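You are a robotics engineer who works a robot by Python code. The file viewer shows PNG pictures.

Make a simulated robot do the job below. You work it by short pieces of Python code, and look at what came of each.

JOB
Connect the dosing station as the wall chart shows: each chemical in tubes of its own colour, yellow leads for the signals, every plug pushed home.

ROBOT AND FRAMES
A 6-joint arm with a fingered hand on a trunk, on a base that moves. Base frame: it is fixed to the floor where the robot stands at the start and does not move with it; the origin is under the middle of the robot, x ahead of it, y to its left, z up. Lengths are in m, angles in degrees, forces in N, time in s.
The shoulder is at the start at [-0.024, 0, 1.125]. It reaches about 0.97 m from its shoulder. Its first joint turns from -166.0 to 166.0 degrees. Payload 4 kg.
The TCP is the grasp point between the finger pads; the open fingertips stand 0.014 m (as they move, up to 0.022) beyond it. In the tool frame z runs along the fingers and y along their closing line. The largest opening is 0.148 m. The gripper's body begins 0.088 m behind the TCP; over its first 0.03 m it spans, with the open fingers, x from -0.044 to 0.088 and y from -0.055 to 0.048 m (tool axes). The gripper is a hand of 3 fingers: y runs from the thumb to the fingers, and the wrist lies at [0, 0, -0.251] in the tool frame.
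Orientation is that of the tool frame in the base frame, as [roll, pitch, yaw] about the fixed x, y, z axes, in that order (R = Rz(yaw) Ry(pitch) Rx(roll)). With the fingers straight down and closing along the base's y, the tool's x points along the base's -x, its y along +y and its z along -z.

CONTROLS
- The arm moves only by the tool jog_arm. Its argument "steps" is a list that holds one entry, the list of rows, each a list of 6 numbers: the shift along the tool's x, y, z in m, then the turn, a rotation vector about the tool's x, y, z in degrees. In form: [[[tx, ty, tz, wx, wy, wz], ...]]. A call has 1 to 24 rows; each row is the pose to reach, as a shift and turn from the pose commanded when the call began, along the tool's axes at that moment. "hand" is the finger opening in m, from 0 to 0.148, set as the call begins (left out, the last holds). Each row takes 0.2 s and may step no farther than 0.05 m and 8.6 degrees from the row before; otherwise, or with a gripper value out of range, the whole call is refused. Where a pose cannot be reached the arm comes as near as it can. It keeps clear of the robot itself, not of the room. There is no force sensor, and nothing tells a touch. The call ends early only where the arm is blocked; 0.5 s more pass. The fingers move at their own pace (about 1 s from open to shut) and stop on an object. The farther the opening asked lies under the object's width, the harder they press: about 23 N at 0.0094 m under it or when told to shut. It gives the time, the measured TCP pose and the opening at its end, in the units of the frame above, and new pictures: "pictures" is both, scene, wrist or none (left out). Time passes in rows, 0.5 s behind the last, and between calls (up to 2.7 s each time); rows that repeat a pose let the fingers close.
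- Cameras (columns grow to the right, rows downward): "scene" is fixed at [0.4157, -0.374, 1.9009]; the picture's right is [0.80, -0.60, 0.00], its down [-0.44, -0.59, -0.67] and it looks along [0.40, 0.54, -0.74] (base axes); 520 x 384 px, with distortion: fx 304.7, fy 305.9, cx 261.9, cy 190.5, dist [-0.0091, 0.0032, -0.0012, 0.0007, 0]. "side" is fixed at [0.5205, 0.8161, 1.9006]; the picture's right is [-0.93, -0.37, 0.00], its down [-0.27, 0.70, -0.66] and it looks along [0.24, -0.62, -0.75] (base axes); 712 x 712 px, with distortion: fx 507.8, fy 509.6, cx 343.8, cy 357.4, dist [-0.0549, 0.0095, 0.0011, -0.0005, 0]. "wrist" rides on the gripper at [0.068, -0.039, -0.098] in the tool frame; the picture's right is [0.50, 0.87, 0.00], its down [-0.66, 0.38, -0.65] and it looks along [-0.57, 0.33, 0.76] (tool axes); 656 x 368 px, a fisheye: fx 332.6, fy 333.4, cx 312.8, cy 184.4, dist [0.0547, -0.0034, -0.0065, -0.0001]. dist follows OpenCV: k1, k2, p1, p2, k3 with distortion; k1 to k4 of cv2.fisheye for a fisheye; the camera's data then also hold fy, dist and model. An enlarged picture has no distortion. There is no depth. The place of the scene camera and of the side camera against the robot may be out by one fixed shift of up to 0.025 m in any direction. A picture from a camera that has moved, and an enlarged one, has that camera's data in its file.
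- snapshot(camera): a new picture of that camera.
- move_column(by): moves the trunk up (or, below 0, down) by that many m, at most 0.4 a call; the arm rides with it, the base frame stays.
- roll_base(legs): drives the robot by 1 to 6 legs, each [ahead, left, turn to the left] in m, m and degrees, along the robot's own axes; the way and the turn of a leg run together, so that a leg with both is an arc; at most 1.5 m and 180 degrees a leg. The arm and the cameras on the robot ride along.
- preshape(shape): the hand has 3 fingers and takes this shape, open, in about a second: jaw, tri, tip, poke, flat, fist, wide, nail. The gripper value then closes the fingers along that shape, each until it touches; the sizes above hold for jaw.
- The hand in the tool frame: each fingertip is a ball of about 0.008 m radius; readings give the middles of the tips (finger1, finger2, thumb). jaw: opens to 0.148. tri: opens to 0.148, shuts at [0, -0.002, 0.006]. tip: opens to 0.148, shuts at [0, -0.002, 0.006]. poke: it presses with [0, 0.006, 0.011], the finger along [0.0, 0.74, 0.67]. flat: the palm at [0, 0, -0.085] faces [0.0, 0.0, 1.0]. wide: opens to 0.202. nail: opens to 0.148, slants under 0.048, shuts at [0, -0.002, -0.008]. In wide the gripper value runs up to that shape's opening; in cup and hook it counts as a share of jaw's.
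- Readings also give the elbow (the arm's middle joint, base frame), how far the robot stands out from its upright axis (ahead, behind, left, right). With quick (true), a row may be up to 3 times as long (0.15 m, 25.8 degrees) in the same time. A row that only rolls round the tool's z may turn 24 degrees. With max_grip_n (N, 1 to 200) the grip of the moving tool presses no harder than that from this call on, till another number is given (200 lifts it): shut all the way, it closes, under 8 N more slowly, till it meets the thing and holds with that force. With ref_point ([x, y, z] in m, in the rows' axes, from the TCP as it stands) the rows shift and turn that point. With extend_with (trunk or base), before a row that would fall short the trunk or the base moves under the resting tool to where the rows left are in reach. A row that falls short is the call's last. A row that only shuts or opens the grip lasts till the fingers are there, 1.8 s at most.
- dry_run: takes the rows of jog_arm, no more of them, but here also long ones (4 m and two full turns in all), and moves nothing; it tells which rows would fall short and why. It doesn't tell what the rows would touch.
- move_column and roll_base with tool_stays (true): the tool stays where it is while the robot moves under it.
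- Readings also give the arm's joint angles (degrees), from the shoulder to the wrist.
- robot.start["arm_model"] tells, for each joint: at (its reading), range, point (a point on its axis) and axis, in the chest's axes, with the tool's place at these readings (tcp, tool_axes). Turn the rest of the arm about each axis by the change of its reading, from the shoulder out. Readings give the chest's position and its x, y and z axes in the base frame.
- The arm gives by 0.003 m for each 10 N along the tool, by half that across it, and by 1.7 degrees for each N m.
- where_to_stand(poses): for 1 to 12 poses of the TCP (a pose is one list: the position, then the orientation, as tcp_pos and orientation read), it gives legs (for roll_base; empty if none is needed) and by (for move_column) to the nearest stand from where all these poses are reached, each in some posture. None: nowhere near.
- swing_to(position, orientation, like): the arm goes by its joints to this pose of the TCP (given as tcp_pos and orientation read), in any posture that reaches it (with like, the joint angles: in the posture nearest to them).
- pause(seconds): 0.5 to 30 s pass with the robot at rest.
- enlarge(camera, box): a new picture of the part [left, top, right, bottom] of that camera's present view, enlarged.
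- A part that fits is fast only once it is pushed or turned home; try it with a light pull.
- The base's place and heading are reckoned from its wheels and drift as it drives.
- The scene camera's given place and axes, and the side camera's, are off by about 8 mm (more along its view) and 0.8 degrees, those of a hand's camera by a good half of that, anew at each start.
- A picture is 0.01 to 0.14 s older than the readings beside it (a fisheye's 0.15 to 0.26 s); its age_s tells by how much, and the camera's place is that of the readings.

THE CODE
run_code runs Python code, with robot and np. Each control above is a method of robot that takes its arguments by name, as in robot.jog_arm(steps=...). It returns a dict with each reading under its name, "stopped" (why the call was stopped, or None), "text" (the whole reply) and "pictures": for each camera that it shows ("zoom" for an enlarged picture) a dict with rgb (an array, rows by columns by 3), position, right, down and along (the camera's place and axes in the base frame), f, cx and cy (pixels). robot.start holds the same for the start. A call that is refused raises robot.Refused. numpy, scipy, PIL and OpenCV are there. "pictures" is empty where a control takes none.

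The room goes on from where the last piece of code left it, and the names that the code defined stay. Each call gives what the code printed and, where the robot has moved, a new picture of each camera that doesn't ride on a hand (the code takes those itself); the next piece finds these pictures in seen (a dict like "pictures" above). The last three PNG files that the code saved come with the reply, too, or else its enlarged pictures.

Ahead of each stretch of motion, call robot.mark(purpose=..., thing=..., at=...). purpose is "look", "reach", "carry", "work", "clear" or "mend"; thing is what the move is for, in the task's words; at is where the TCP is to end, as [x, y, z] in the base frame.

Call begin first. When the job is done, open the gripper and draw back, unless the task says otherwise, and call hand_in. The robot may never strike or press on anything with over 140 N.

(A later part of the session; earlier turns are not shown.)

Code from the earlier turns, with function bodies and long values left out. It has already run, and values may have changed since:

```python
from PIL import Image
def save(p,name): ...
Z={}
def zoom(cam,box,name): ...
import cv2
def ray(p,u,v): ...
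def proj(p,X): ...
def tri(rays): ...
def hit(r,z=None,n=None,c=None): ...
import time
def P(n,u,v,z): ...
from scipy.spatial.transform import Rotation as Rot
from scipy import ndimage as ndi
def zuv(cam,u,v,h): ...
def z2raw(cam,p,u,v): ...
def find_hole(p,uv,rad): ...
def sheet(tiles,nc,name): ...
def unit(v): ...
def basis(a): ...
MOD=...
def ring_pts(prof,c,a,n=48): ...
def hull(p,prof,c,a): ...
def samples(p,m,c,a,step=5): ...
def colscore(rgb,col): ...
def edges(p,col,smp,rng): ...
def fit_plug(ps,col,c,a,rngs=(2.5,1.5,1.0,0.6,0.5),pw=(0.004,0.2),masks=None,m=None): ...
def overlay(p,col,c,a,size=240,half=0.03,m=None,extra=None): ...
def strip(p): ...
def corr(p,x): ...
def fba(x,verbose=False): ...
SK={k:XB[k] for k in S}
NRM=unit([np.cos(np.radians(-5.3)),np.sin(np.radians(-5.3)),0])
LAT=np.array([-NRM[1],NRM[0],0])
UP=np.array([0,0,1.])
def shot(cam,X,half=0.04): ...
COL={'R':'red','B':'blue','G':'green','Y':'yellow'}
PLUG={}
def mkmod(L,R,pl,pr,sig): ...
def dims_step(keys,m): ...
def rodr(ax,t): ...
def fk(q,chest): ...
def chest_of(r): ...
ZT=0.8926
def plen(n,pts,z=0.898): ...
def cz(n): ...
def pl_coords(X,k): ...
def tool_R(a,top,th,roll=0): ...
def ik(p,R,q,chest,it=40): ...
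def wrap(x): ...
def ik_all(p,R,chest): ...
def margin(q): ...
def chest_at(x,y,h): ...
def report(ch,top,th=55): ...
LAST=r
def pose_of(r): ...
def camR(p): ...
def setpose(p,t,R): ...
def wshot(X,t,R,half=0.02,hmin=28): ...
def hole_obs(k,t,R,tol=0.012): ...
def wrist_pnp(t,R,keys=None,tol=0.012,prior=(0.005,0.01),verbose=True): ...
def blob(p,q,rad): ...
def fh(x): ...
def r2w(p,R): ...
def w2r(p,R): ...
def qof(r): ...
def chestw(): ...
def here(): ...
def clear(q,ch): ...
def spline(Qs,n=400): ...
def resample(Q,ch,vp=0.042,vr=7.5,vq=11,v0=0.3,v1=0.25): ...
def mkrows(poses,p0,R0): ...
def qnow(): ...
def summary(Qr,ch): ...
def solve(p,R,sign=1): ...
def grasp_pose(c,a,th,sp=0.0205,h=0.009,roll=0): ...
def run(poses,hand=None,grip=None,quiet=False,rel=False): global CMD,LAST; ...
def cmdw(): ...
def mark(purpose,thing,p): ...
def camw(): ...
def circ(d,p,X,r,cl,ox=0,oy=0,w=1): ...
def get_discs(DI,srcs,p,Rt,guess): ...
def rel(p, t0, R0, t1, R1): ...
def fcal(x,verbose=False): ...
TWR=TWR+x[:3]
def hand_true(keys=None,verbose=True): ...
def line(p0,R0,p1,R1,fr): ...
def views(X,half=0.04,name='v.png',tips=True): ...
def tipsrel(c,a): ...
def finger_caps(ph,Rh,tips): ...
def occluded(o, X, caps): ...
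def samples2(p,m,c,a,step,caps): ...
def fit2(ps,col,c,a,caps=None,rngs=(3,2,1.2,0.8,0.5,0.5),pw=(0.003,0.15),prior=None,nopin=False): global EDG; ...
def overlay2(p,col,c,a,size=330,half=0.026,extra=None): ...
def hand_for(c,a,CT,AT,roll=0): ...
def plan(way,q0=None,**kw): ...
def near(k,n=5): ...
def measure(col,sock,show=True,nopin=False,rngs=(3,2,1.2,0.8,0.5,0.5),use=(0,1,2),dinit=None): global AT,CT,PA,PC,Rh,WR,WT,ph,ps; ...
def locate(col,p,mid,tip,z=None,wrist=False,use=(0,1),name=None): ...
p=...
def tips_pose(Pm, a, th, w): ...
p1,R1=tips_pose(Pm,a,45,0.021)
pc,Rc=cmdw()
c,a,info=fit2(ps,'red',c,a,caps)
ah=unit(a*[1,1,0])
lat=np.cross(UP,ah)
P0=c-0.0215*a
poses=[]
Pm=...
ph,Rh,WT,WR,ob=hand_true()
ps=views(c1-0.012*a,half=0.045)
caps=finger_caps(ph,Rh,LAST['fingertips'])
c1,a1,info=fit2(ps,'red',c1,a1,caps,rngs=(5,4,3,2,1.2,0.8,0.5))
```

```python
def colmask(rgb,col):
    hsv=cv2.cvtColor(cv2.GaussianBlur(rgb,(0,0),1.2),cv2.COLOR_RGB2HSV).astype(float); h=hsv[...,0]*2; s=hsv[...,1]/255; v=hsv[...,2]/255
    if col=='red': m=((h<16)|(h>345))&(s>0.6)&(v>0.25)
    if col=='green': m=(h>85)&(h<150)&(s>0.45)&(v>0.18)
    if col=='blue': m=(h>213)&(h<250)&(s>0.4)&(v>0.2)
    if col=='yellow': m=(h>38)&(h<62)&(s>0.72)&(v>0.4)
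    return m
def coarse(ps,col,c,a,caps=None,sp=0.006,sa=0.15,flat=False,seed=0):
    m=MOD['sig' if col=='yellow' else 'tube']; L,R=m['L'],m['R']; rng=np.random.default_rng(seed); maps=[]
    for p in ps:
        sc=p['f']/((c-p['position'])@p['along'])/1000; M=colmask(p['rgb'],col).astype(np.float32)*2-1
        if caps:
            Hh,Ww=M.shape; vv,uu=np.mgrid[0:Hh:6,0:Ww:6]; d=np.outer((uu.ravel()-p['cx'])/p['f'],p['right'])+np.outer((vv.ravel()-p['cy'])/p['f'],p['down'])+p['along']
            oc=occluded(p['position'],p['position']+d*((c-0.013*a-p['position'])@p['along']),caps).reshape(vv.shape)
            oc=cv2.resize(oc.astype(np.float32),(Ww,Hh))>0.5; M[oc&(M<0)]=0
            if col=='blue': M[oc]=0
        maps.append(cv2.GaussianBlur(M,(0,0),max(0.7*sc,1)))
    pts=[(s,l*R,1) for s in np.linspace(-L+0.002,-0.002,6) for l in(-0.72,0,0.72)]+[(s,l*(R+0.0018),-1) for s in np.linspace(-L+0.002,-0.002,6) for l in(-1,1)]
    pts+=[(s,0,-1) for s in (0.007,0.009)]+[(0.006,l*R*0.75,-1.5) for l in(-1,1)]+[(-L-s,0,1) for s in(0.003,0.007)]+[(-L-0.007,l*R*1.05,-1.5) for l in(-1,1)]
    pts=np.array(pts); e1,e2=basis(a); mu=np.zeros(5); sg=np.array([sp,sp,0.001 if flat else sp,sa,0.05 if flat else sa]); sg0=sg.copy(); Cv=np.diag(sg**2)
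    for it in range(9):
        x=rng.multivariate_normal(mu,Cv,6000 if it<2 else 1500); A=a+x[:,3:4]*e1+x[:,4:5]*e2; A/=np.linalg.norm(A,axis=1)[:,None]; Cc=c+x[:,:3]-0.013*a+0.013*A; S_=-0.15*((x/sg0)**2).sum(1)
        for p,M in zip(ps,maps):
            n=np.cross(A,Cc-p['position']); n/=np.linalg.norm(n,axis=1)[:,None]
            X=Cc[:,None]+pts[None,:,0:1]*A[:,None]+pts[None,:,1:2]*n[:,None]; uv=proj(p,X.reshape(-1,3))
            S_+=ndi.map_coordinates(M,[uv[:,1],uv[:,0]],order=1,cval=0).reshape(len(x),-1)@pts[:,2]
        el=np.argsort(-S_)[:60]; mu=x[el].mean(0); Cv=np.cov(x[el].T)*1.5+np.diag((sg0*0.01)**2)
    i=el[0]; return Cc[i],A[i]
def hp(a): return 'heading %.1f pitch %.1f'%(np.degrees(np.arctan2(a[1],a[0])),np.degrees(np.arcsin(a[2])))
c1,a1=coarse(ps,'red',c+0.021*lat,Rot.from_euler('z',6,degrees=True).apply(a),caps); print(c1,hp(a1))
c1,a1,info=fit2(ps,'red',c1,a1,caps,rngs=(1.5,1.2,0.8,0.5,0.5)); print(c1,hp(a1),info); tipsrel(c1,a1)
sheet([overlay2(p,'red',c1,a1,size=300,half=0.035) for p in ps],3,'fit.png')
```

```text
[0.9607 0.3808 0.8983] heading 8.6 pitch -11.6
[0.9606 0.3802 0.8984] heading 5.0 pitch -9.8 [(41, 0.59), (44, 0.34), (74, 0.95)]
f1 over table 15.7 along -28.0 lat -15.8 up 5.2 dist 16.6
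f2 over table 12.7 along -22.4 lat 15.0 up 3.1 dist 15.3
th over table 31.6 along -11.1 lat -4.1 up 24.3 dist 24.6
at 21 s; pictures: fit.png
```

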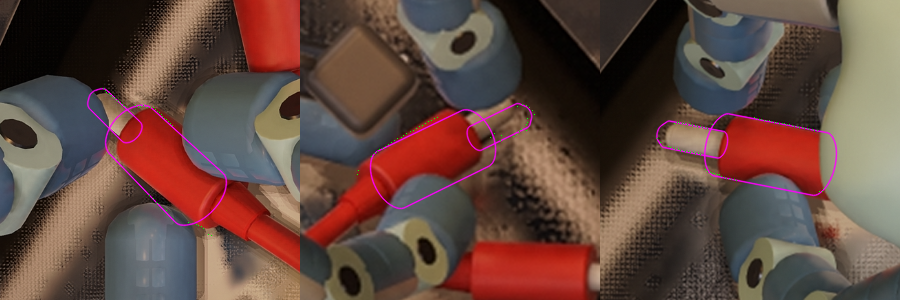

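```python
def fitbest(ps,col,c,a,caps,n=6,sp=0.002,sa=0.06,good=0.88,**kw):
    global EDG
    rng=np.random.default_rng(1); best=None
    for i in range(n):
        cc=c+(rng.normal(size=3)*sp if i else 0); aa=unit(a+(rng.normal(size=3)*sa if i else 0))
        cc,aa,info=fit2(ps,col,cc,aa,caps,rngs=(3,2,1.5,1.0,0.7,0.5),pw=(0.005,0.25),**kw); sc=sum(n_*q for n_,q in info)
        if best is None or sc>best[0]: best=(sc,cc,aa,info,EDG)
        if len(info)>=2 and sc>good*sum(n_ for n_,q in info) and sc>130 and sc>=best[0]: break
        if i==n//2: c,a=best[1],best[2]
    EDG=best[4]; return best[1:4]
t0=time.time()
c1,a1,info=fitbest(ps,'red',c1,a1,caps,n=10); print(c1,hp(a1),info,time.time()-t0); tipsrel(c1,a1)
sheet([overlay2(p,'red',c1,a1,size=300,half=0.035) for p in ps],3,'fit.png')
```

```text
[0.9582 0.3796 0.8979] heading 7.3 pitch -5.2 [(86, 0.83), (27, 0.33), (105, 0.96)] 11.374770164489746
f1 over table 15.7 along -25.7 lat -14.3 up 8.2 dist 16.5
f2 over table 12.7 along -19.0 lat 16.2 up 5.7 dist 17.2
th over table 31.6 along -6.8 lat -3.4 up 25.9 dist 26.1
at 21 s; pictures: fit.png
```

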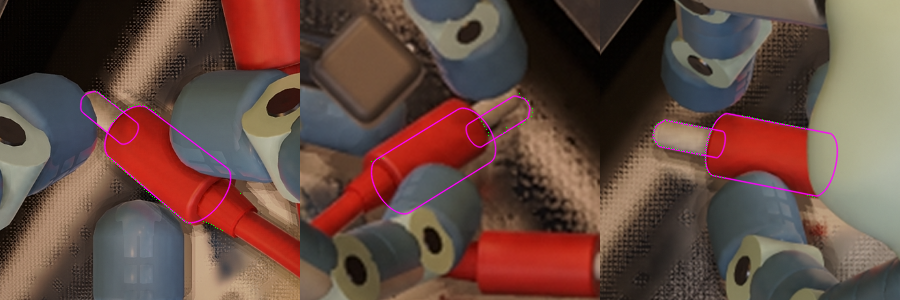

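```python
ph,Rh,WT,WR,ob=hand_true()
ps=views(c1-0.012*a1,half=0.045); caps=finger_caps(ph,Rh,LAST['fingertips'])
c1,a1,info=fitbest(ps,'red',c1,a1,caps,n=6); print(c1,hp(a1),info); tipsrel(c1,a1)
sheet([overlay2(p,'red',c1,a1,size=300,half=0.035) for p in ps],3,'fit.png')
```

```text
pnp ['DET'] dt [-1.2973  1.341  -0.7528] dr [0.0056 0.0295 0.0358] res [0.01]
[0.9573 0.3802 0.9003] heading 7.2 pitch -4.0 [(84, 0.74), (69, 0.58), (106, 0.96)]
f1 over table 15.9 along -24.6 lat -14.7 up 6.5 dist 16.0
f2 over table 12.8 along -18.0 lat 15.9 up 3.8 dist 16.3
th over table 31.8 along -5.4 lat -3.7 up 23.8 dist 24.0
at 21 s; pictures: v.png, fit.png
```

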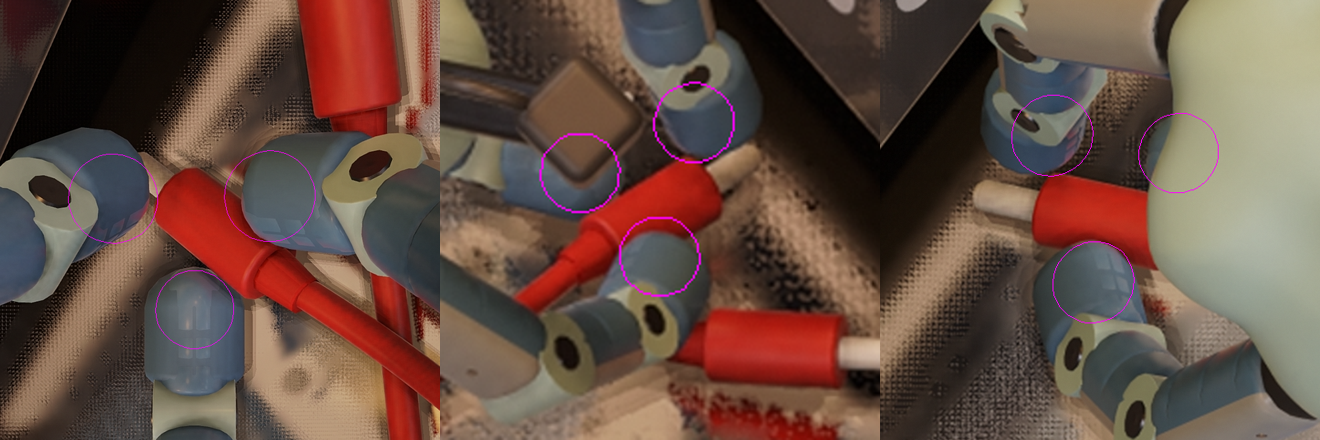

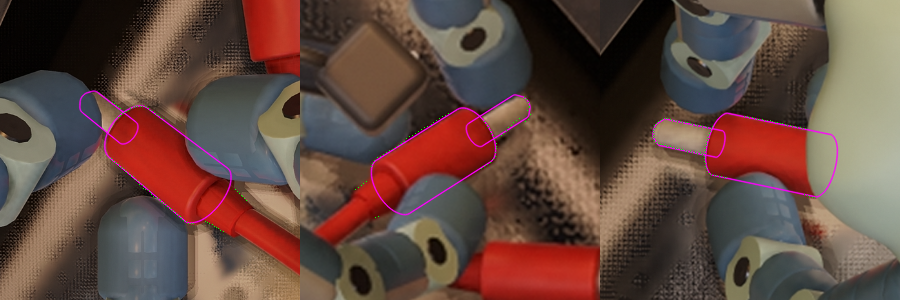

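```python
c,a=c1,a1; ah=unit(a*[1,1,0]); lat=np.cross(UP,ah); P0=c-0.022*a; pc,Rc=cmdw(); off=ph-pc; print(off)
poses=[]
for l,z,dy in [(0.006,0.9045,-6),(0.016,0.904,-1),(0.024,0.9025,4),(0.026,0.9000,7)]:
    Pm=P0+l*lat; Pm[2]=z; p_,R_=tips_pose(Pm,Rot.from_euler('z',dy,degrees=True).apply(ah),45,0.021); poses.append((p_-off*0.5,R_))
run(poses)
def settle():
    global LAST
    LAST=robot.pause(seconds=0.5)
def look(col,c,a,sp=0.006,sa=0.15,half=0.045,n=6,co=True,pnp=True):
    global ph,Rh,WT,WR,ps,caps
    ph,Rh,WT,WR,ob=hand_true(verbose=False)
    ps=[wshot(c-0.01*a,WT,WR,half=half),shot('scene',c-0.01*a,half),shot('side',c-0.01*a,half)]; ps=[p for p in ps if p is not None]; caps=finger_caps(ph,Rh,LAST['fingertips'])
    if co: c,a=coarse(ps,col,c,a,caps,sp=sp,sa=sa)
    c,a,info=fitbest(ps,col,c,a,caps,n=n); print('plug',c,hp(a),info,'socks',list(ob)); tipsrel(c,a)
    sheet([overlay2(p,col,c,a,size=340,half=0.038) for p in ps],3,'fit.png'); return c,a
c1,a1=look('red',c+0.028*lat,Rot.from_euler('z',10,degrees=True).apply(a))
```

```text
[-0.0026  0.0018  0.0005]
t 22.3 tcp [0.9295, 0.4056, 0.9181] err [-0.5 -1.   1.1] [-0.9  0.  -0.1] w 0.0199 tips [[0.0167, 0.0081, 0.0053], [-0.0148, 0.0076, 0.006], [0.0, -0.0172, 0.006]] q [ -15.8   38.9   98.4 -162.5    9.8  -18.2] stop None
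plug [0.9564 0.4075 0.8988] heading 13.8 pitch -5.1 [(102, 0.52), (27, 0.44), (111, 0.87)] socks ['RINSE']
f1 over table 9.8 along -25.2 lat -16.0 up 1.4 dist 16.0
f2 over table 9.2 along -24.4 lat 15.5 up 0.9 dist 15.6
th over table 26.9 along -8.4 lat 1.0 up 20.1 dist 20.1
at 23 s; pictures: scene, side, fit.png
```

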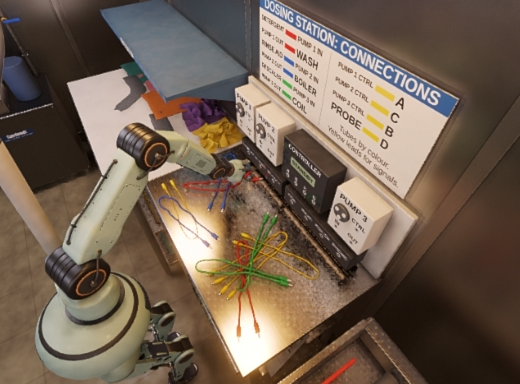

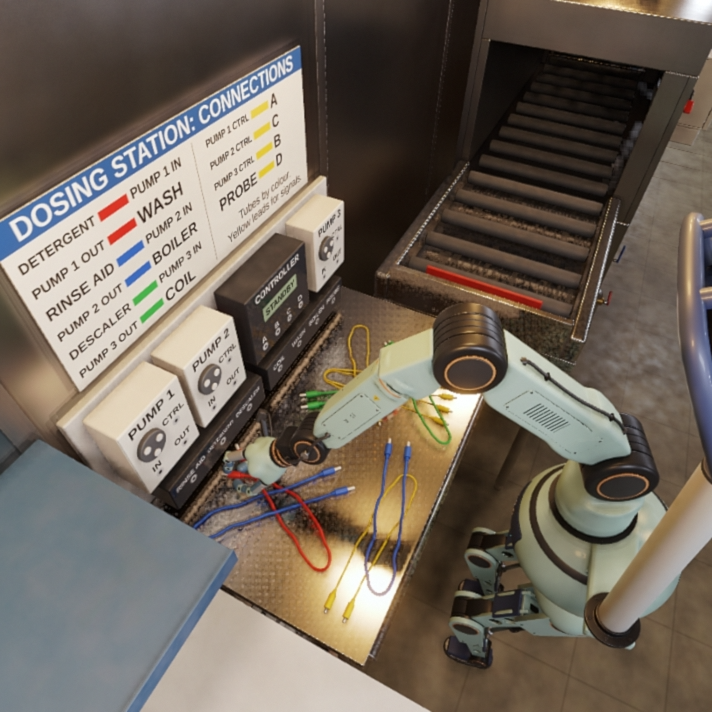

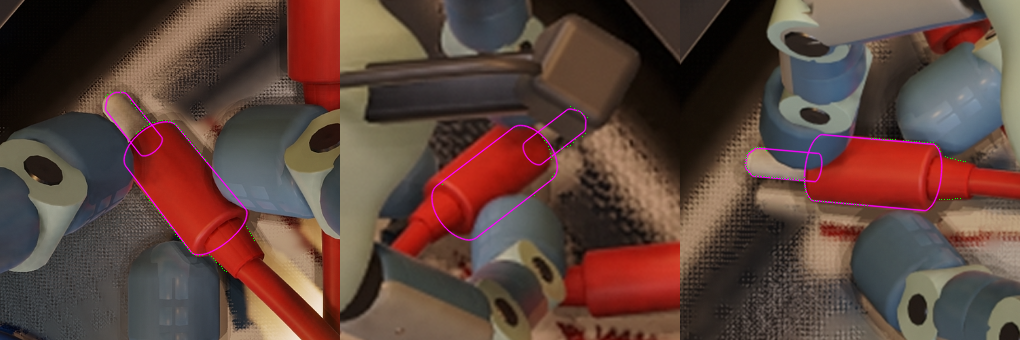

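```python
c1,a1=look('red',c1,a1,co=False)
cc,aa,info=fitbest(ps[1:],'red',c1+[0,0,0.002],a1,caps); print('fixed only',cc,hp(aa),info); tipsrel(cc,aa)
ph,Rh,WT,WR,ob=hand_true()
ps=views(c1-0.012*a1,half=0.045)
```

```text
plug [0.9558 0.4081 0.9004] heading 13.8 pitch -4.8 [(110, 0.69), (63, 0.43), (114, 0.89)] socks ['RINSE']
f1 over table 10.7 along -24.3 lat -16.3 up 0.9 dist 16.3
f2 over table 10.1 along -23.6 lat 15.2 up 0.4 dist 15.2
th over table 27.8 along -7.5 lat 0.7 up 19.4 dist 19.5
fixed only [0.9557 0.4082 0.9007] heading 13.9 pitch -4.6 [(63, 0.68), (114, 0.87)]
f1 over table 10.7 along -24.3 lat -16.4 up 0.6 dist 16.4
f2 over table 10.1 along -23.5 lat 15.1 up 0.1 dist 15.1
th over table 27.8 along -7.3 lat 0.6 up 19.1 dist 19.1
pnp ['RINSE'] dt [-1.2638  1.173   1.0287] dr [ 0.0416 -0.003   0.0515] res [0.01]
at 25 s; pictures: fit.png, v.png
```

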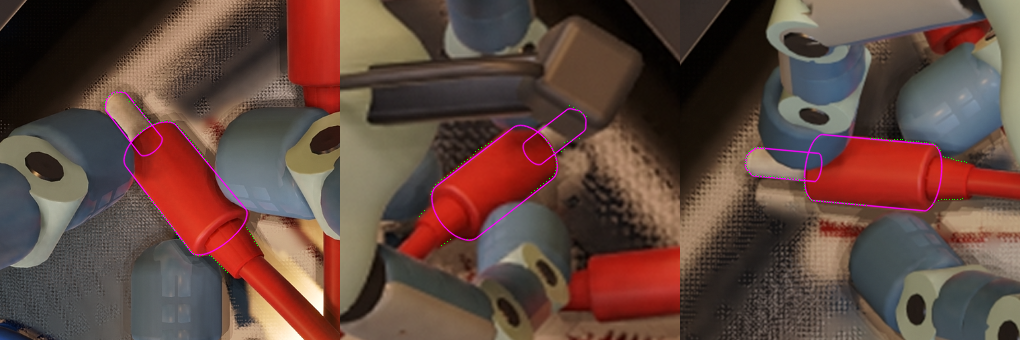

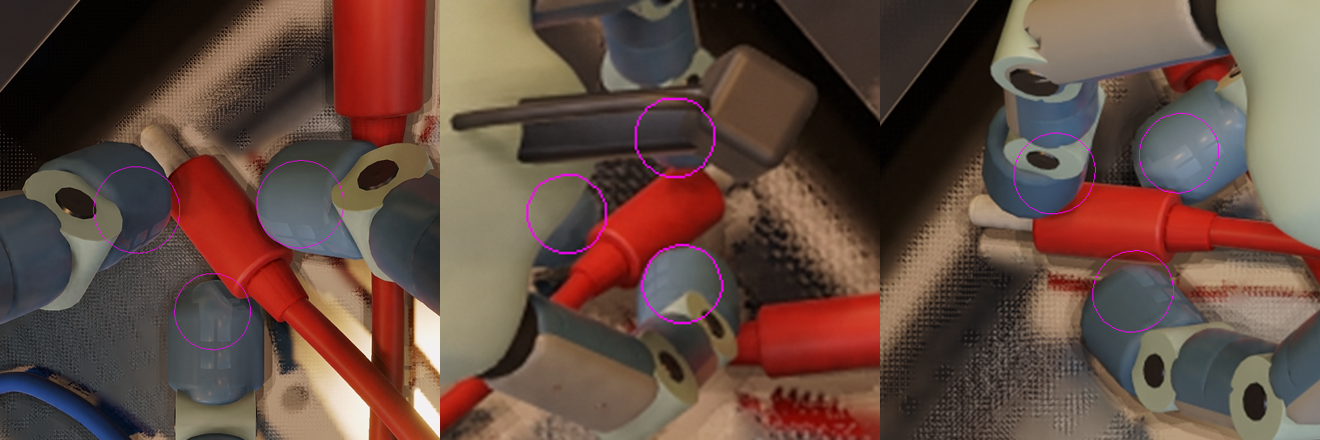

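```python
c,a=cc,aa; pc,Rc=cmdw(); ah=unit(a*[1,1,0])
run([(pc+0.003*ah+[0,0,-0.0022],Rc)])
run([cmdw()],hand=0.016)
c1,a1=look('red',c,a,co=False,n=3)
```

```text
t 25.7 tcp [0.9304, 0.4065, 0.9208] err [-2.5 -0.8  6. ] [-0.9  0.  -0.1] w 0.0197 tips [[0.0157, 0.0086, 0.0063], [-0.0169, 0.0093, 0.0067], [0.0, -0.0172, 0.006]] q [ -15.9   39.2   97.8 -161.4    9.4  -19.2] stop None
t 26.6 tcp [0.9313, 0.4076, 0.9158] err [-1.6  0.3  1. ] [-0.6 -0.1 -0.1] w 0.0174 tips [[0.0114, 0.0043, 0.0044], [-0.0142, 0.0068, 0.0051], [0.0004, -0.0127, 0.0043]] q [ -15.8   39.5   97.5 -162.6    9.5  -17.9] stop None
plug [0.9586 0.4114 0.8993] heading 15.8 pitch -7.1 [(74, 0.7), (39, 0.13), (116, 0.96)] socks ['RINSE']
f1 over table 10.6 along -23.6 lat -12.4 up 0.9 dist 12.4
f2 over table 8.0 along -23.8 lat 13.2 up -1.7 dist 13.3
th over table 22.5 along -12.9 lat -1.6 up 14.3 dist 14.4
at 27 s; pictures: scene, side, fit.png
```

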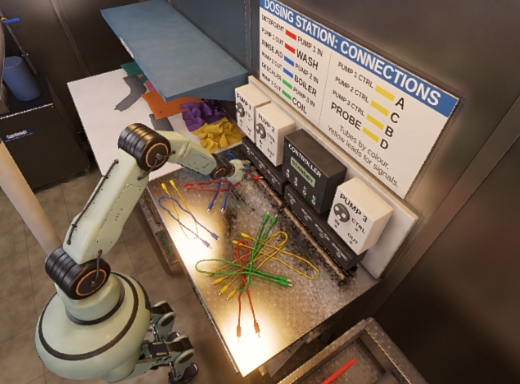

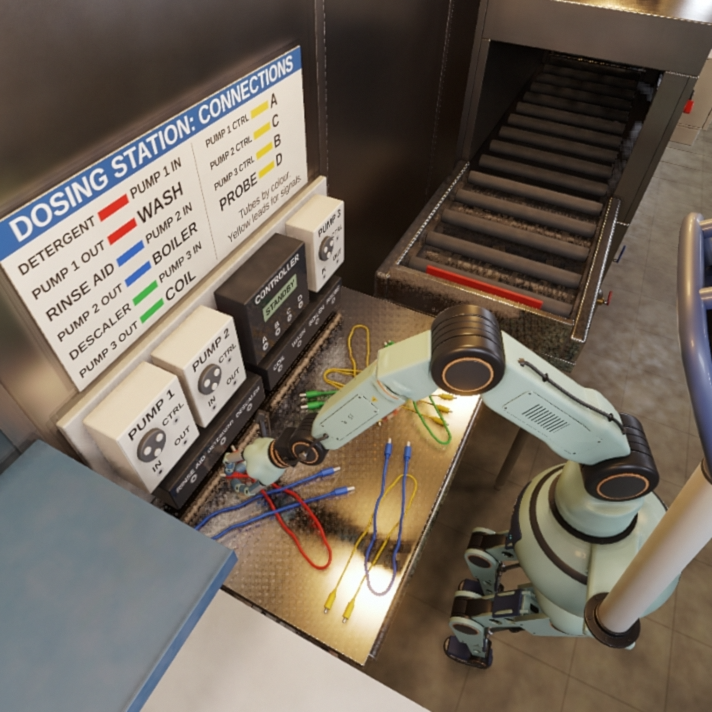

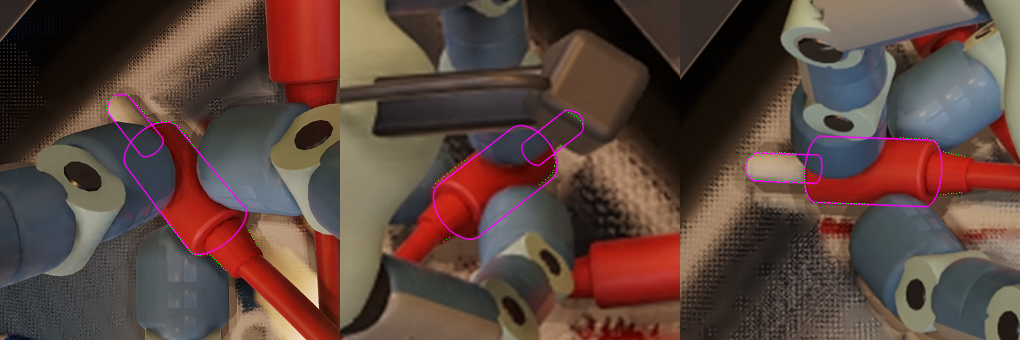

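```python
mark('carry','first plug of a red tube to DETERGENT',SK['DET']-0.025*NRM)
CT=Rh.T@(c1-ph); AT=Rh.T@a1; print(CT,AT)
pc,Rc=cmdw()
pt,Rt=hand_for(SK['DET']-(0.0159+0.012)*NRM,NRM,CT,AT)
p2,R2=line(pc,Rc,pt,Rt,[0.15])[0]
poses=plan([(np.r_[pc[:2],pc[2]+0.02]-0.004*NRM,R2),(pt-0.008*NRM+[0,0.012,-0.005],Rt),(pt,Rt)],vp=0.02,vr=5,vq=9)
for p,R in poses: print(p,R[:,2])
run(poses)
```

```text
[-0.0017 -0.0093  0.0232] [-0.0319 -0.6148  0.788 ]
rows 8 min clear 0.014 table0 at 0 margin 1 min|q6| 10 end q [ -21.   34.  102. -118.   26.  -44.]
[0.9386 0.4044 0.9133] [ 0.6937  0.1656 -0.7011]
[0.9388 0.4058 0.9222] [ 0.7123  0.1489 -0.686 ]
[0.939  0.4057 0.9331] [ 0.738   0.1179 -0.6645]
[0.9381 0.4025 0.9431] [ 0.7615  0.0732 -0.6442]
[0.9354 0.3955 0.9518] [ 0.7781  0.015  -0.6281]
[0.9316 0.3866 0.9579] [ 0.7841 -0.0414 -0.6194]
[0.9289 0.3779 0.9619] [ 0.7834 -0.0834 -0.616 ]
[0.9298 0.3716 0.9644] [ 0.7824 -0.0978 -0.6152]
t 29.2 tcp [0.9249, 0.3758, 0.973] err [0.7 0.6 2. ] [ 0.1 -0.1  0.3] w 0.0164 tips [[0.0139, 0.0078, 0.0053], [-0.0132, 0.0088, 0.0057], [0.0003, -0.0158, 0.006]] q [ -20.6   34.   102.6 -118.9   26.2  -43. ] stop None
at 29 s; pictures: scene, side
```

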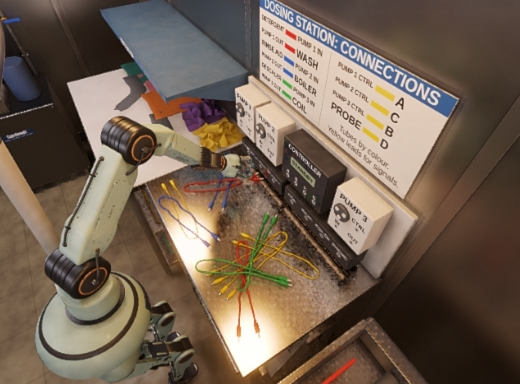

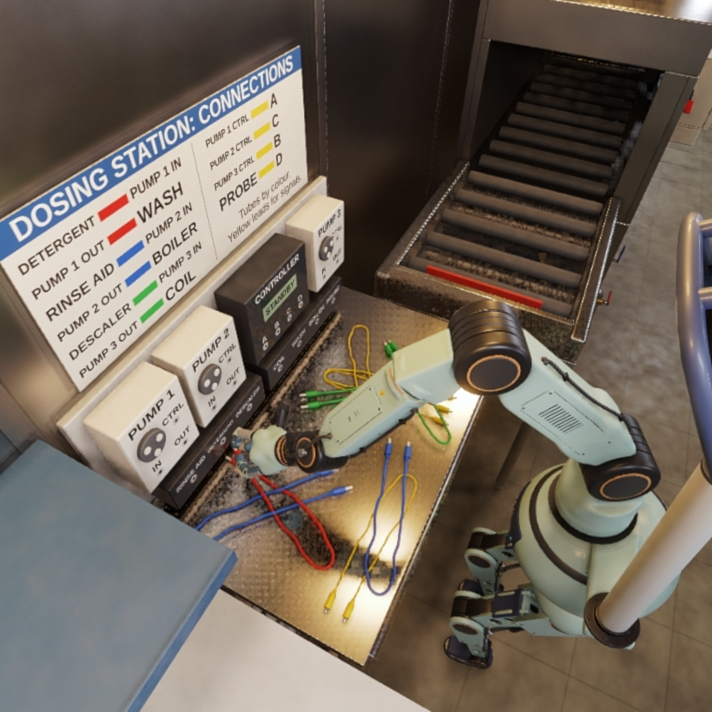

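```python
def measure(col,sock,co=False,nopin=False,n=4,show=True,dinit=None):
    global ph,Rh,WT,WR,CT,AT,PC,PA,ps,caps
    ph,Rh,WT,WR,ob=hand_true(verbose=False)
    c=ph+Rh@CT; a=Rh@AT
    if dinit is not None: c=c+dinit
    ps=[wshot(c-0.005*a,WT,WR,half=0.04),shot('scene',c,0.04),shot('side',c,0.04)]
    caps=finger_caps(ph,Rh,LAST['fingertips']); m=MOD['sig' if col=='yellow' else 'tube']
    caps+=[(ph+Rh@np.array([0.03,-0.017,-0.13]),ph+Rh@np.array([0.08,-0.046,-0.115]),0.009),(ph+Rh@np.array([0.078,-0.045,-0.115]),ph+Rh@np.array([0.082,-0.047,-0.12]),0.019)]
    if co: c,a=coarse(ps,col,c,a,caps,sp=0.004,sa=0.2)
    c,a,info=fitbest(ps,col,c,a,caps,nopin=nopin,n=n,sp=0.0015,sa=0.07); PC,PA=c,a
    ct=Rh.T@(c-ph); at=Rh.T@a; print('socks',list(ob),'fit',info,'inhand',(ct*1000).round(1),'tilt %.1f side %.1f'%(np.degrees(np.arctan2(at[2],-at[1])),np.degrees(np.arcsin(at[0]))),'moved',((ct-CT)*1000).round(1)); CT,AT=ct,at
    tip=c+a*m['pl']; pc,Rc=cmdw(); tipsrel(c,a)
    print('tip (depth,left,up) mm',(pl_coords(tip,sock)*1000).round(2),'face',(pl_coords(c,sock)*1000).round(2),'yaw %.1f pitch %.1f'%(np.degrees(np.arcsin(a@LAT)),np.degrees(np.arcsin(a[2]))),'hand-cmd',(np.array([(ph-pc)@NRM,(ph-pc)@LAT,(ph-pc)[2]])*1000).round(1))
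    if show: sheet([overlay2(p,col,c,a,size=340,half=0.032,extra=[SK[sock]]) for p in ps],3,'fit.png')
measure('red','DET',co=True)
```

```text
socks ['P1IN', 'P1OUT', 'P2IN', 'RINSE', 'DET'] fit [(35, 0.69), (13, 0.54), (38, 0.66)] inhand [ -0.1 -20.2  23.5] tilt 24.8 side 16.7 moved [  1.6 -10.9   0.3]
f1 over table 61.8 along -27.6 lat -23.3 up 1.2 dist 23.4
f2 over table 60.9 along -36.1 lat 2.2 up 4.4 dist 4.9
th over table 80.0 along -10.7 lat -5.7 up 13.3 dist 14.5
tip (depth,left,up) mm [-8.46 -4.22 14.88] face [-21.87   0.77   7.9 ] yaw -18.2 pitch 26.0 hand-cmd [-0.8  2.5 -0.6]
at 29 s; pictures: fit.png
```

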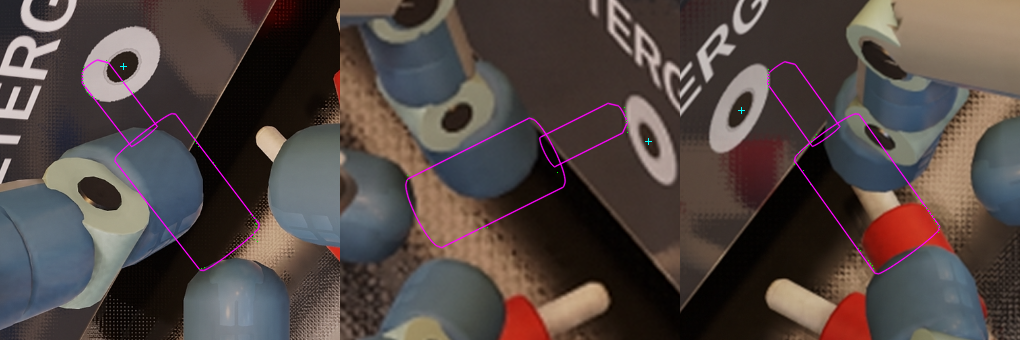

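```python
def overview(X,hs=0.16,hc=0.2):
    p1=shot('side',X,hs); p2=shot('scene',X,hc); pw=setpose(robot.snapshot(camera='wrist')['pictures']['wrist'],WT,WR); Z['a']=p1;Z['b']=p2;Z['w']=pw
    im=Image.new('RGB',(712+656,752)); im.paste(Image.fromarray(p1['rgb']),(0,0)); im.paste(Image.fromarray(p2['rgb']),(712,0)); im.paste(Image.fromarray(pw['rgb']),(712,384)); im.save('v.png')
overview(np.array([0.88,0.39,0.90]))
```

```text
at 29 s; pictures: v.png
```

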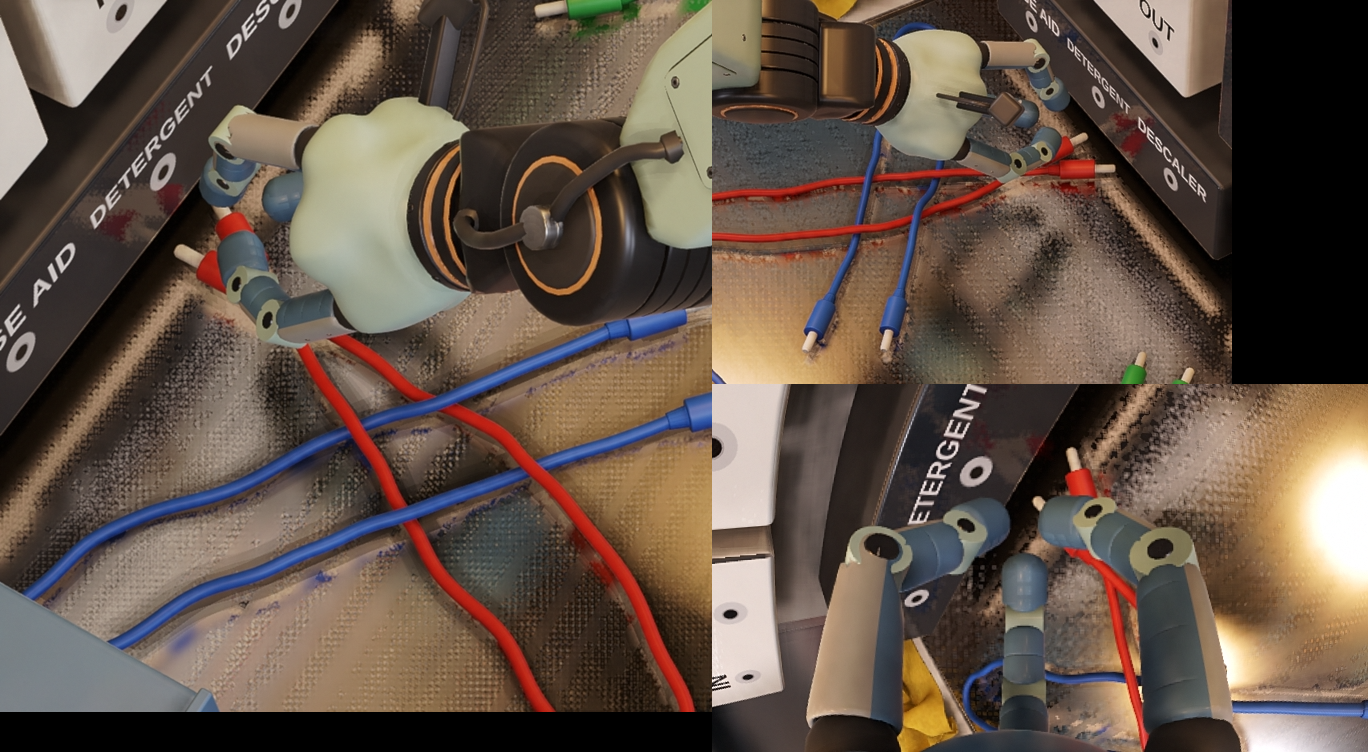

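```python
BIAS=np.array([-0.0010,0.0015,-0.0006])
TWR=TWR+BIAS
def refit_table(k,co=False,sp=0.006,sa=0.15,c=None,a=None):
    col=COL[k[0]]; 
    if c is None: c,a=PLUG[k]
    ps=[shot('side',c-0.01*a,0.045),shot('scene',c-0.01*a,0.045)]; p_,R_=here(); caps=finger_caps(p_,R_,LAST['fingertips'])
    if co: c,a=coarse(ps,col,c,a,caps,sp=sp,sa=sa)
    c,a,info=fitbest(ps,col,c,a,caps,n=4); PLUG[k]=(c,a); print(k,c,hp(a),info)
    return [overlay2(p,col,c,a,size=220,half=0.04) for p in ps]
tl=refit_table('B2b'); 
c,a=PLUG['B2b']; Pm=c-0.019*a; Pm[2]=ZT+0.008+0.022; p1,R1=tips_pose(Pm,a,50,0.022)
mark('mend','plug of a blue tube, to try the grip',p1)
pc,Rc=cmdw()
poses=plan([(pc-0.06*NRM+[0,0,0.05],Rc),(p1+[0.02,0.02,0.09],R1),(p1,R1)])
run(poses,hand=0.022)
```

```text
B2b [0.6168 0.1985 0.8995] heading -77.4 pitch -2.3 [(169, 0.99), (139, 0.71)]
rows 13 min clear 0.034 table0 at 12 margin 16 min|q6| 27 end q [-30.  25. 131. -64.  60. -17.]
t 32.3 tcp [0.6082, 0.2168, 0.9422] err [-0.8  0.8  0.4] [-0.2 -0.2  0.2] w 0.0223 tips [[0.0161, 0.0102, 0.0059], [-0.0152, 0.0095, 0.0062], [-0.0001, -0.0189, 0.0059]] q [-30.2  25.4 131.8 -63.9  59.7 -16.6] stop None
at 32 s; pictures: scene, side, 345_zoom.png, 346_zoom.png
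```

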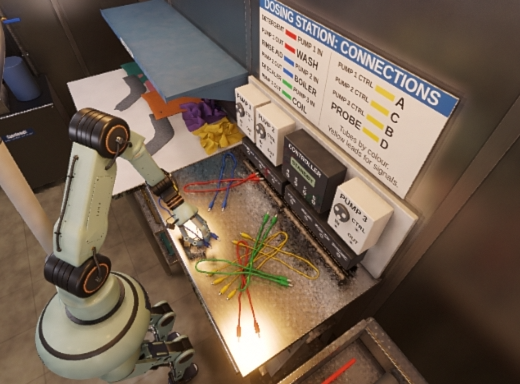

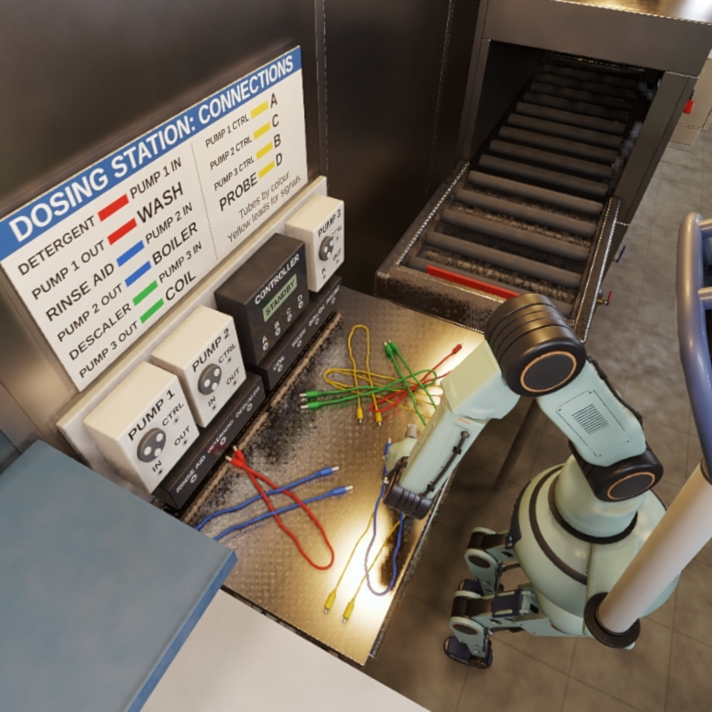

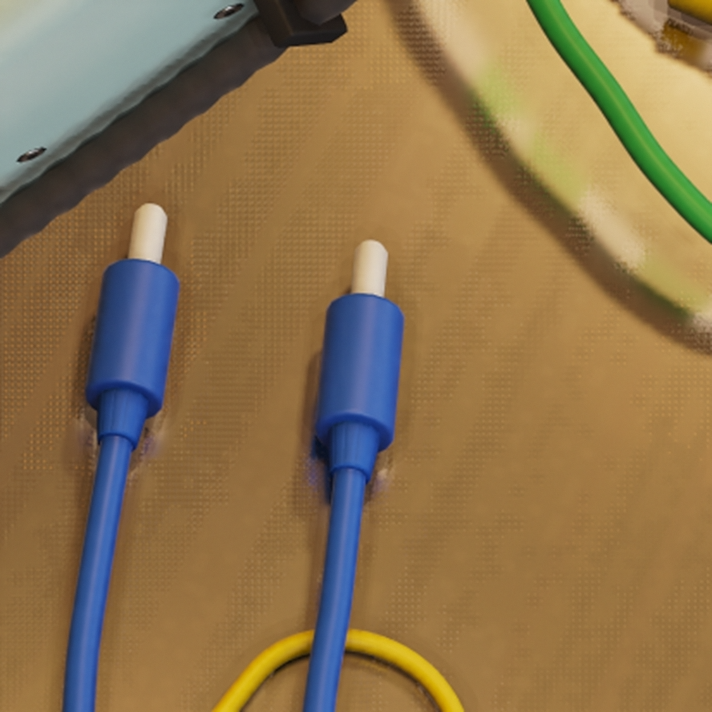

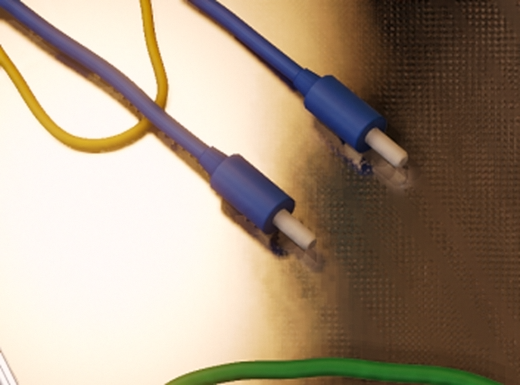

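```python
def hand_by_plug(col,c,a):
    """true hand pose from the wrist view of a plug whose place is known (and sockets, if seen)"""
    global ph,Rh,WT,WR,caps
    ph,Rh,WT,WR,ob=hand_true(verbose=False); pc,Rc=cmdw()
    if len(ob)<2:
        d0=(pc-ph)*0.4; ph=ph+d0; WT=WT+d0
    p=wshot(c-0.008*a,WT,WR,half=0.04); caps=finger_caps(ph,Rh,LAST['fingertips']); d=unit(c-WT)
    cc,aa,info=fit2([p],col,c,a,caps,rngs=(3,2,1.2,0.8,0.5),pw=(0.004,0.01),prior=lambda c_,a_:[((c_-c)@d)/0.0001])
    im=overlay2(p,col,cc,aa,size=330,half=0.04)
    if len(ob)<2: ph=ph-(cc-c); WT=WT-(cc-c)
    print('socks',list(ob),'plug shift',((cc-c)*1000).round(1),info,'true-cmd',((ph-pc)*1000).round(1)); tipsrel(c,a); return im
im=hand_by_plug('blue',*PLUG['B2b']); im.save('fit.png')
overview(np.array([0.88,0.39,0.90]),0.14,0.16)
```

```text
socks ['A', 'B', 'C', 'WASH', 'BOILER', 'PROBE'] plug shift [-0.1  0.8 -0.4] [(67, 0.91)] true-cmd [2.3 0.6 2.7]
f1 over table 32.0 along -20.2 lat -13.7 up 24.3 dist 27.9
f2 over table 32.5 along -19.8 lat 17.6 up 24.8 dist 30.4
th over table 54.4 along -2.7 lat 2.5 up 47.5 dist 47.5
at 32 s; pictures: fit.png, v.png
```

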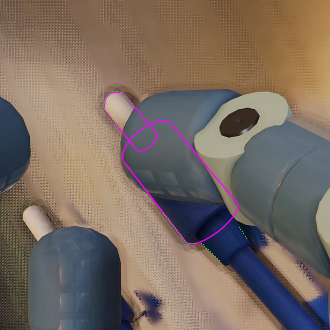

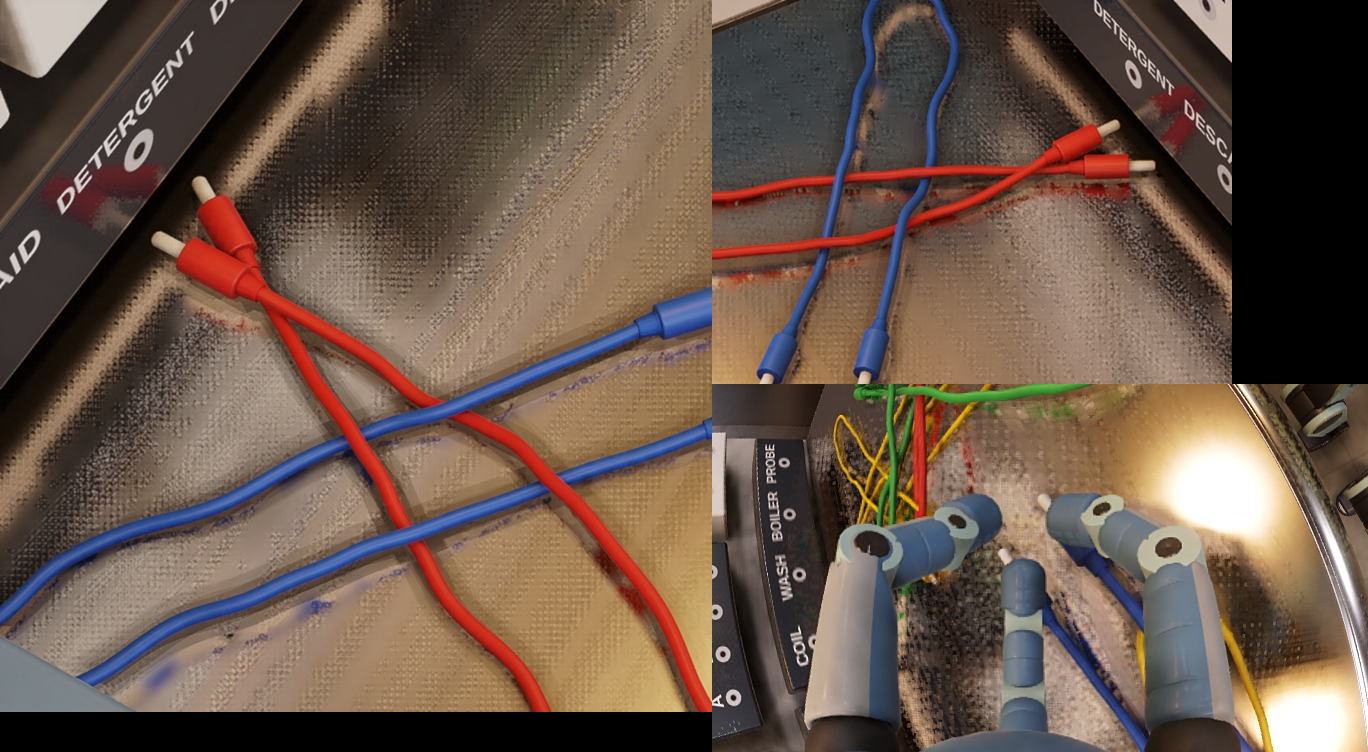

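```python
def descend(c,a,th,sp=0.019,h=0.0055,w=0.022,fr=(0.35,0.7,0.92,1),hand=None,lat=0):
    pc,Rc=cmdw(); Pm=c-sp*a+lat*unit(np.cross(UP,a)); Pm[2]=ZT+h; p1,R1=tips_pose(Pm,a,th,w)
    return run(line(pc,Rc,p1-(ph-pc),R1,fr),hand=hand)
c,a=PLUG['B2b']; descend(c,a,50)
run([cmdw()]*2,hand=0.012)
c1,a1=look('blue',c,a,co=False,n=3)
```

```text
t 33.5 tcp [0.6072, 0.2163, 0.916] err [0.5 0.9 1.4] [-0.1 -0.3  0.2] w 0.0228 tips [[0.0163, 0.006, 0.0053], [-0.0161, 0.0053, 0.0045], [-0.0001, -0.0189, 0.0059]] q [-29.9  29.4 131.6 -66.2  57.9 -12.8] stop None
t 34.6 tcp [0.607, 0.2143, 0.9147] err [ 0.3 -1.1  0.1] [-0.1 -0.2  0.2] w 0.0156 tips [[0.0126, 0.0041, 0.0045], [-0.0131, 0.0044, 0.0043], [-0.0002, -0.0109, 0.004]] q [-29.7  29.6 131.6 -66.5  57.8 -12.6] stop None
plug [0.6154 0.1973 0.8998] heading -77.7 pitch -2.8 [(83, 0.83), (68, 0.75)] socks ['COIL', 'WASH', 'BOILER', 'PROBE']
f1 over table 8.4 along -15.4 lat -12.4 up 0.5 dist 12.4
f2 over table 8.4 along -16.0 lat 13.3 up 0.4 dist 13.3
th over table 20.3 along -6.9 lat 0.5 up 12.8 dist 12.8
at 35 s; pictures: scene, side, fit.png
```

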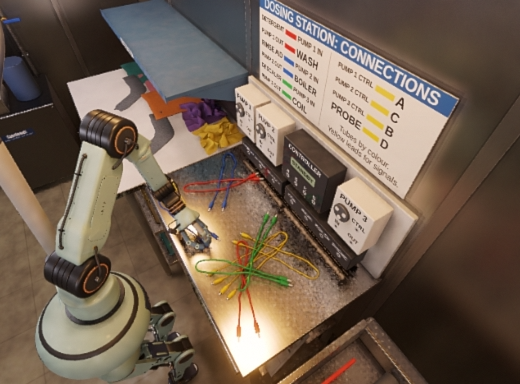

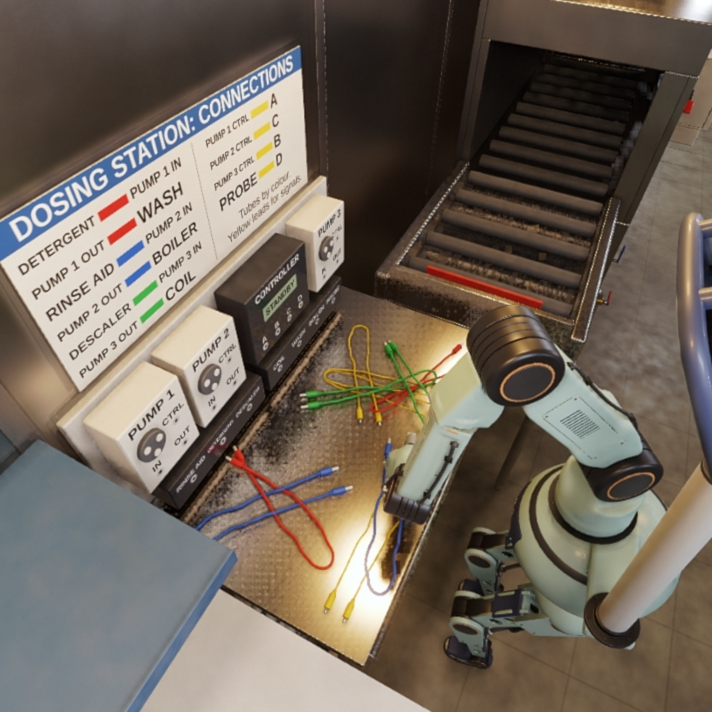

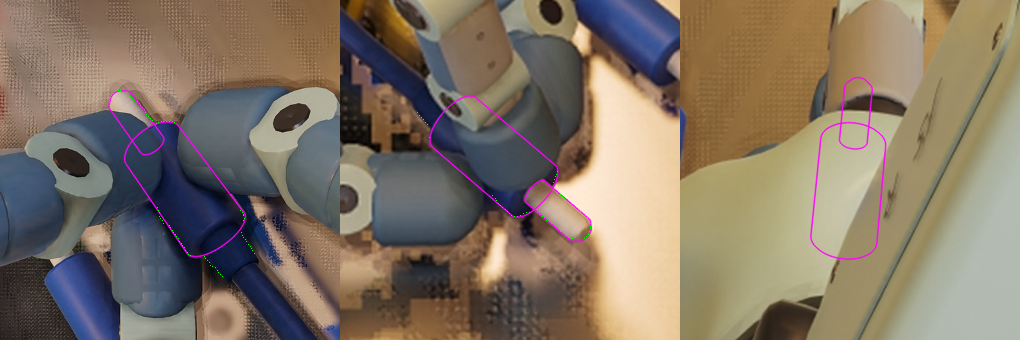

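```python
CT=Rh.T@(c1-ph); AT=Rh.T@a1; TL=[]
def inhand(col,n=2,co=False):
    global ph,Rh,WT,WR,CT,AT,ps,caps
    ph,Rh,WT,WR,ob=hand_true(verbose=False); c=ph+Rh@CT; a=Rh@AT
    ps=[wshot(c-0.005*a,WT,WR,half=0.04),shot('scene',c,0.04),shot('side',c,0.04)]; caps=finger_caps(ph,Rh,LAST['fingertips'])
    if co: c,a=coarse(ps,col,c,a,caps,sp=0.003,sa=0.2)
    c,a,info=fitbest(ps,col,c,a,caps,n=n,sp=0.001,sa=0.08); CT=Rh.T@(c-ph); AT=Rh.T@a
    l=unit(np.cross(UP,a)); u=np.cross(a,l); T=[(ph+Rh@f-c) for f in LAST['fingertips']]
    print('t',LAST['time'],'w',LAST['width'],'CT',(CT*1000).round(1),'tilt %.1f side %.1f'%(np.degrees(np.arctan2(AT[2],-AT[1])),np.degrees(np.arcsin(AT[0]))),'fingers along %.1f up %.1f gap %.1f thumb along %.1f up %.1f'%((T[0]+T[1])@a*500,(T[0]+T[1])@u*500,(T[1]-T[0])@l*1000,T[2]@a*1000,T[2]@u*1000),info,len(ob))
    TL.append(overlay2(ps[0],col,c,a,size=300,half=0.036))
pc,Rc=cmdw()
run([(pc+[0,0,z],Rc) for z in (0.005,0.012,0.02)]); inhand('blue')
LAST=robot.pause(seconds=3); inhand('blue')
if LAST['width']>0.0135:
    run([(pc+[0,0,z],Rc) for z in (0.03,0.045,0.06)]); inhand('blue')
    LAST=robot.pause(seconds=3); inhand('blue')
sheet(TL,4,'fit.png')
```

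```text
t 35.8 tcp [0.607, 0.2142, 0.936] err [ 0.3 -1.2  1.4] [ 0.  -0.2  0.2] w 0.0156 tips [[0.013, 0.004, 0.0052], [-0.0131, 0.0044, 0.0043], [-0.0005, -0.0098, 0.0032]] q [-30.   26.3 132.  -64.7  59.  -15.6] stop None
t 35.8 w 0.0156 CT [ 0.  -3.5 18.1] tilt 53.6 side 1.0 fingers along -15.3 up 1.7 gap 26.1 thumb along -8.3 up 13.9 [(89, 0.75), (74, 0.84)] 6
t 43.5 w 0.0164 CT [ 0.5 -3.8 17.7] tilt 53.9 side 0.9 fingers along -16.1 up 0.8 gap 26.0 thumb along -7.0 up 13.6 [(86, 0.91), (68, 0.75)] 6
t 44.8 tcp [0.6075, 0.2141, 0.9759] err [ 0.6 -1.3  1.3] [ 0.  -0.2  0.1] w 0.0163 tips [[0.0133, 0.005, 0.0042], [-0.0127, 0.0052, 0.0043], [0.0002, -0.0106, 0.004]] q [-30.2  19.8 132.3 -61.4  61.9 -21.9] stop None
t 44.8 w 0.0163 CT [ 0.5 -3.5 17.7] tilt 55.6 side -0.2 fingers along -15.9 up 0.5 gap 26.0 thumb along -7.3 up 13.6 [(80, 0.85), (76, 0.88)] 9
t 53.8 w 0.0163 CT [ 0.3 -3.8 17.9] tilt 53.4 side 1.3 fingers along -16.3 up 1.0 gap 27.0 thumb along -7.1 up 13.7 [(87, 0.94), (73, 0.73)] 9
at 58 s; pictures: scene, side, fit.png
```

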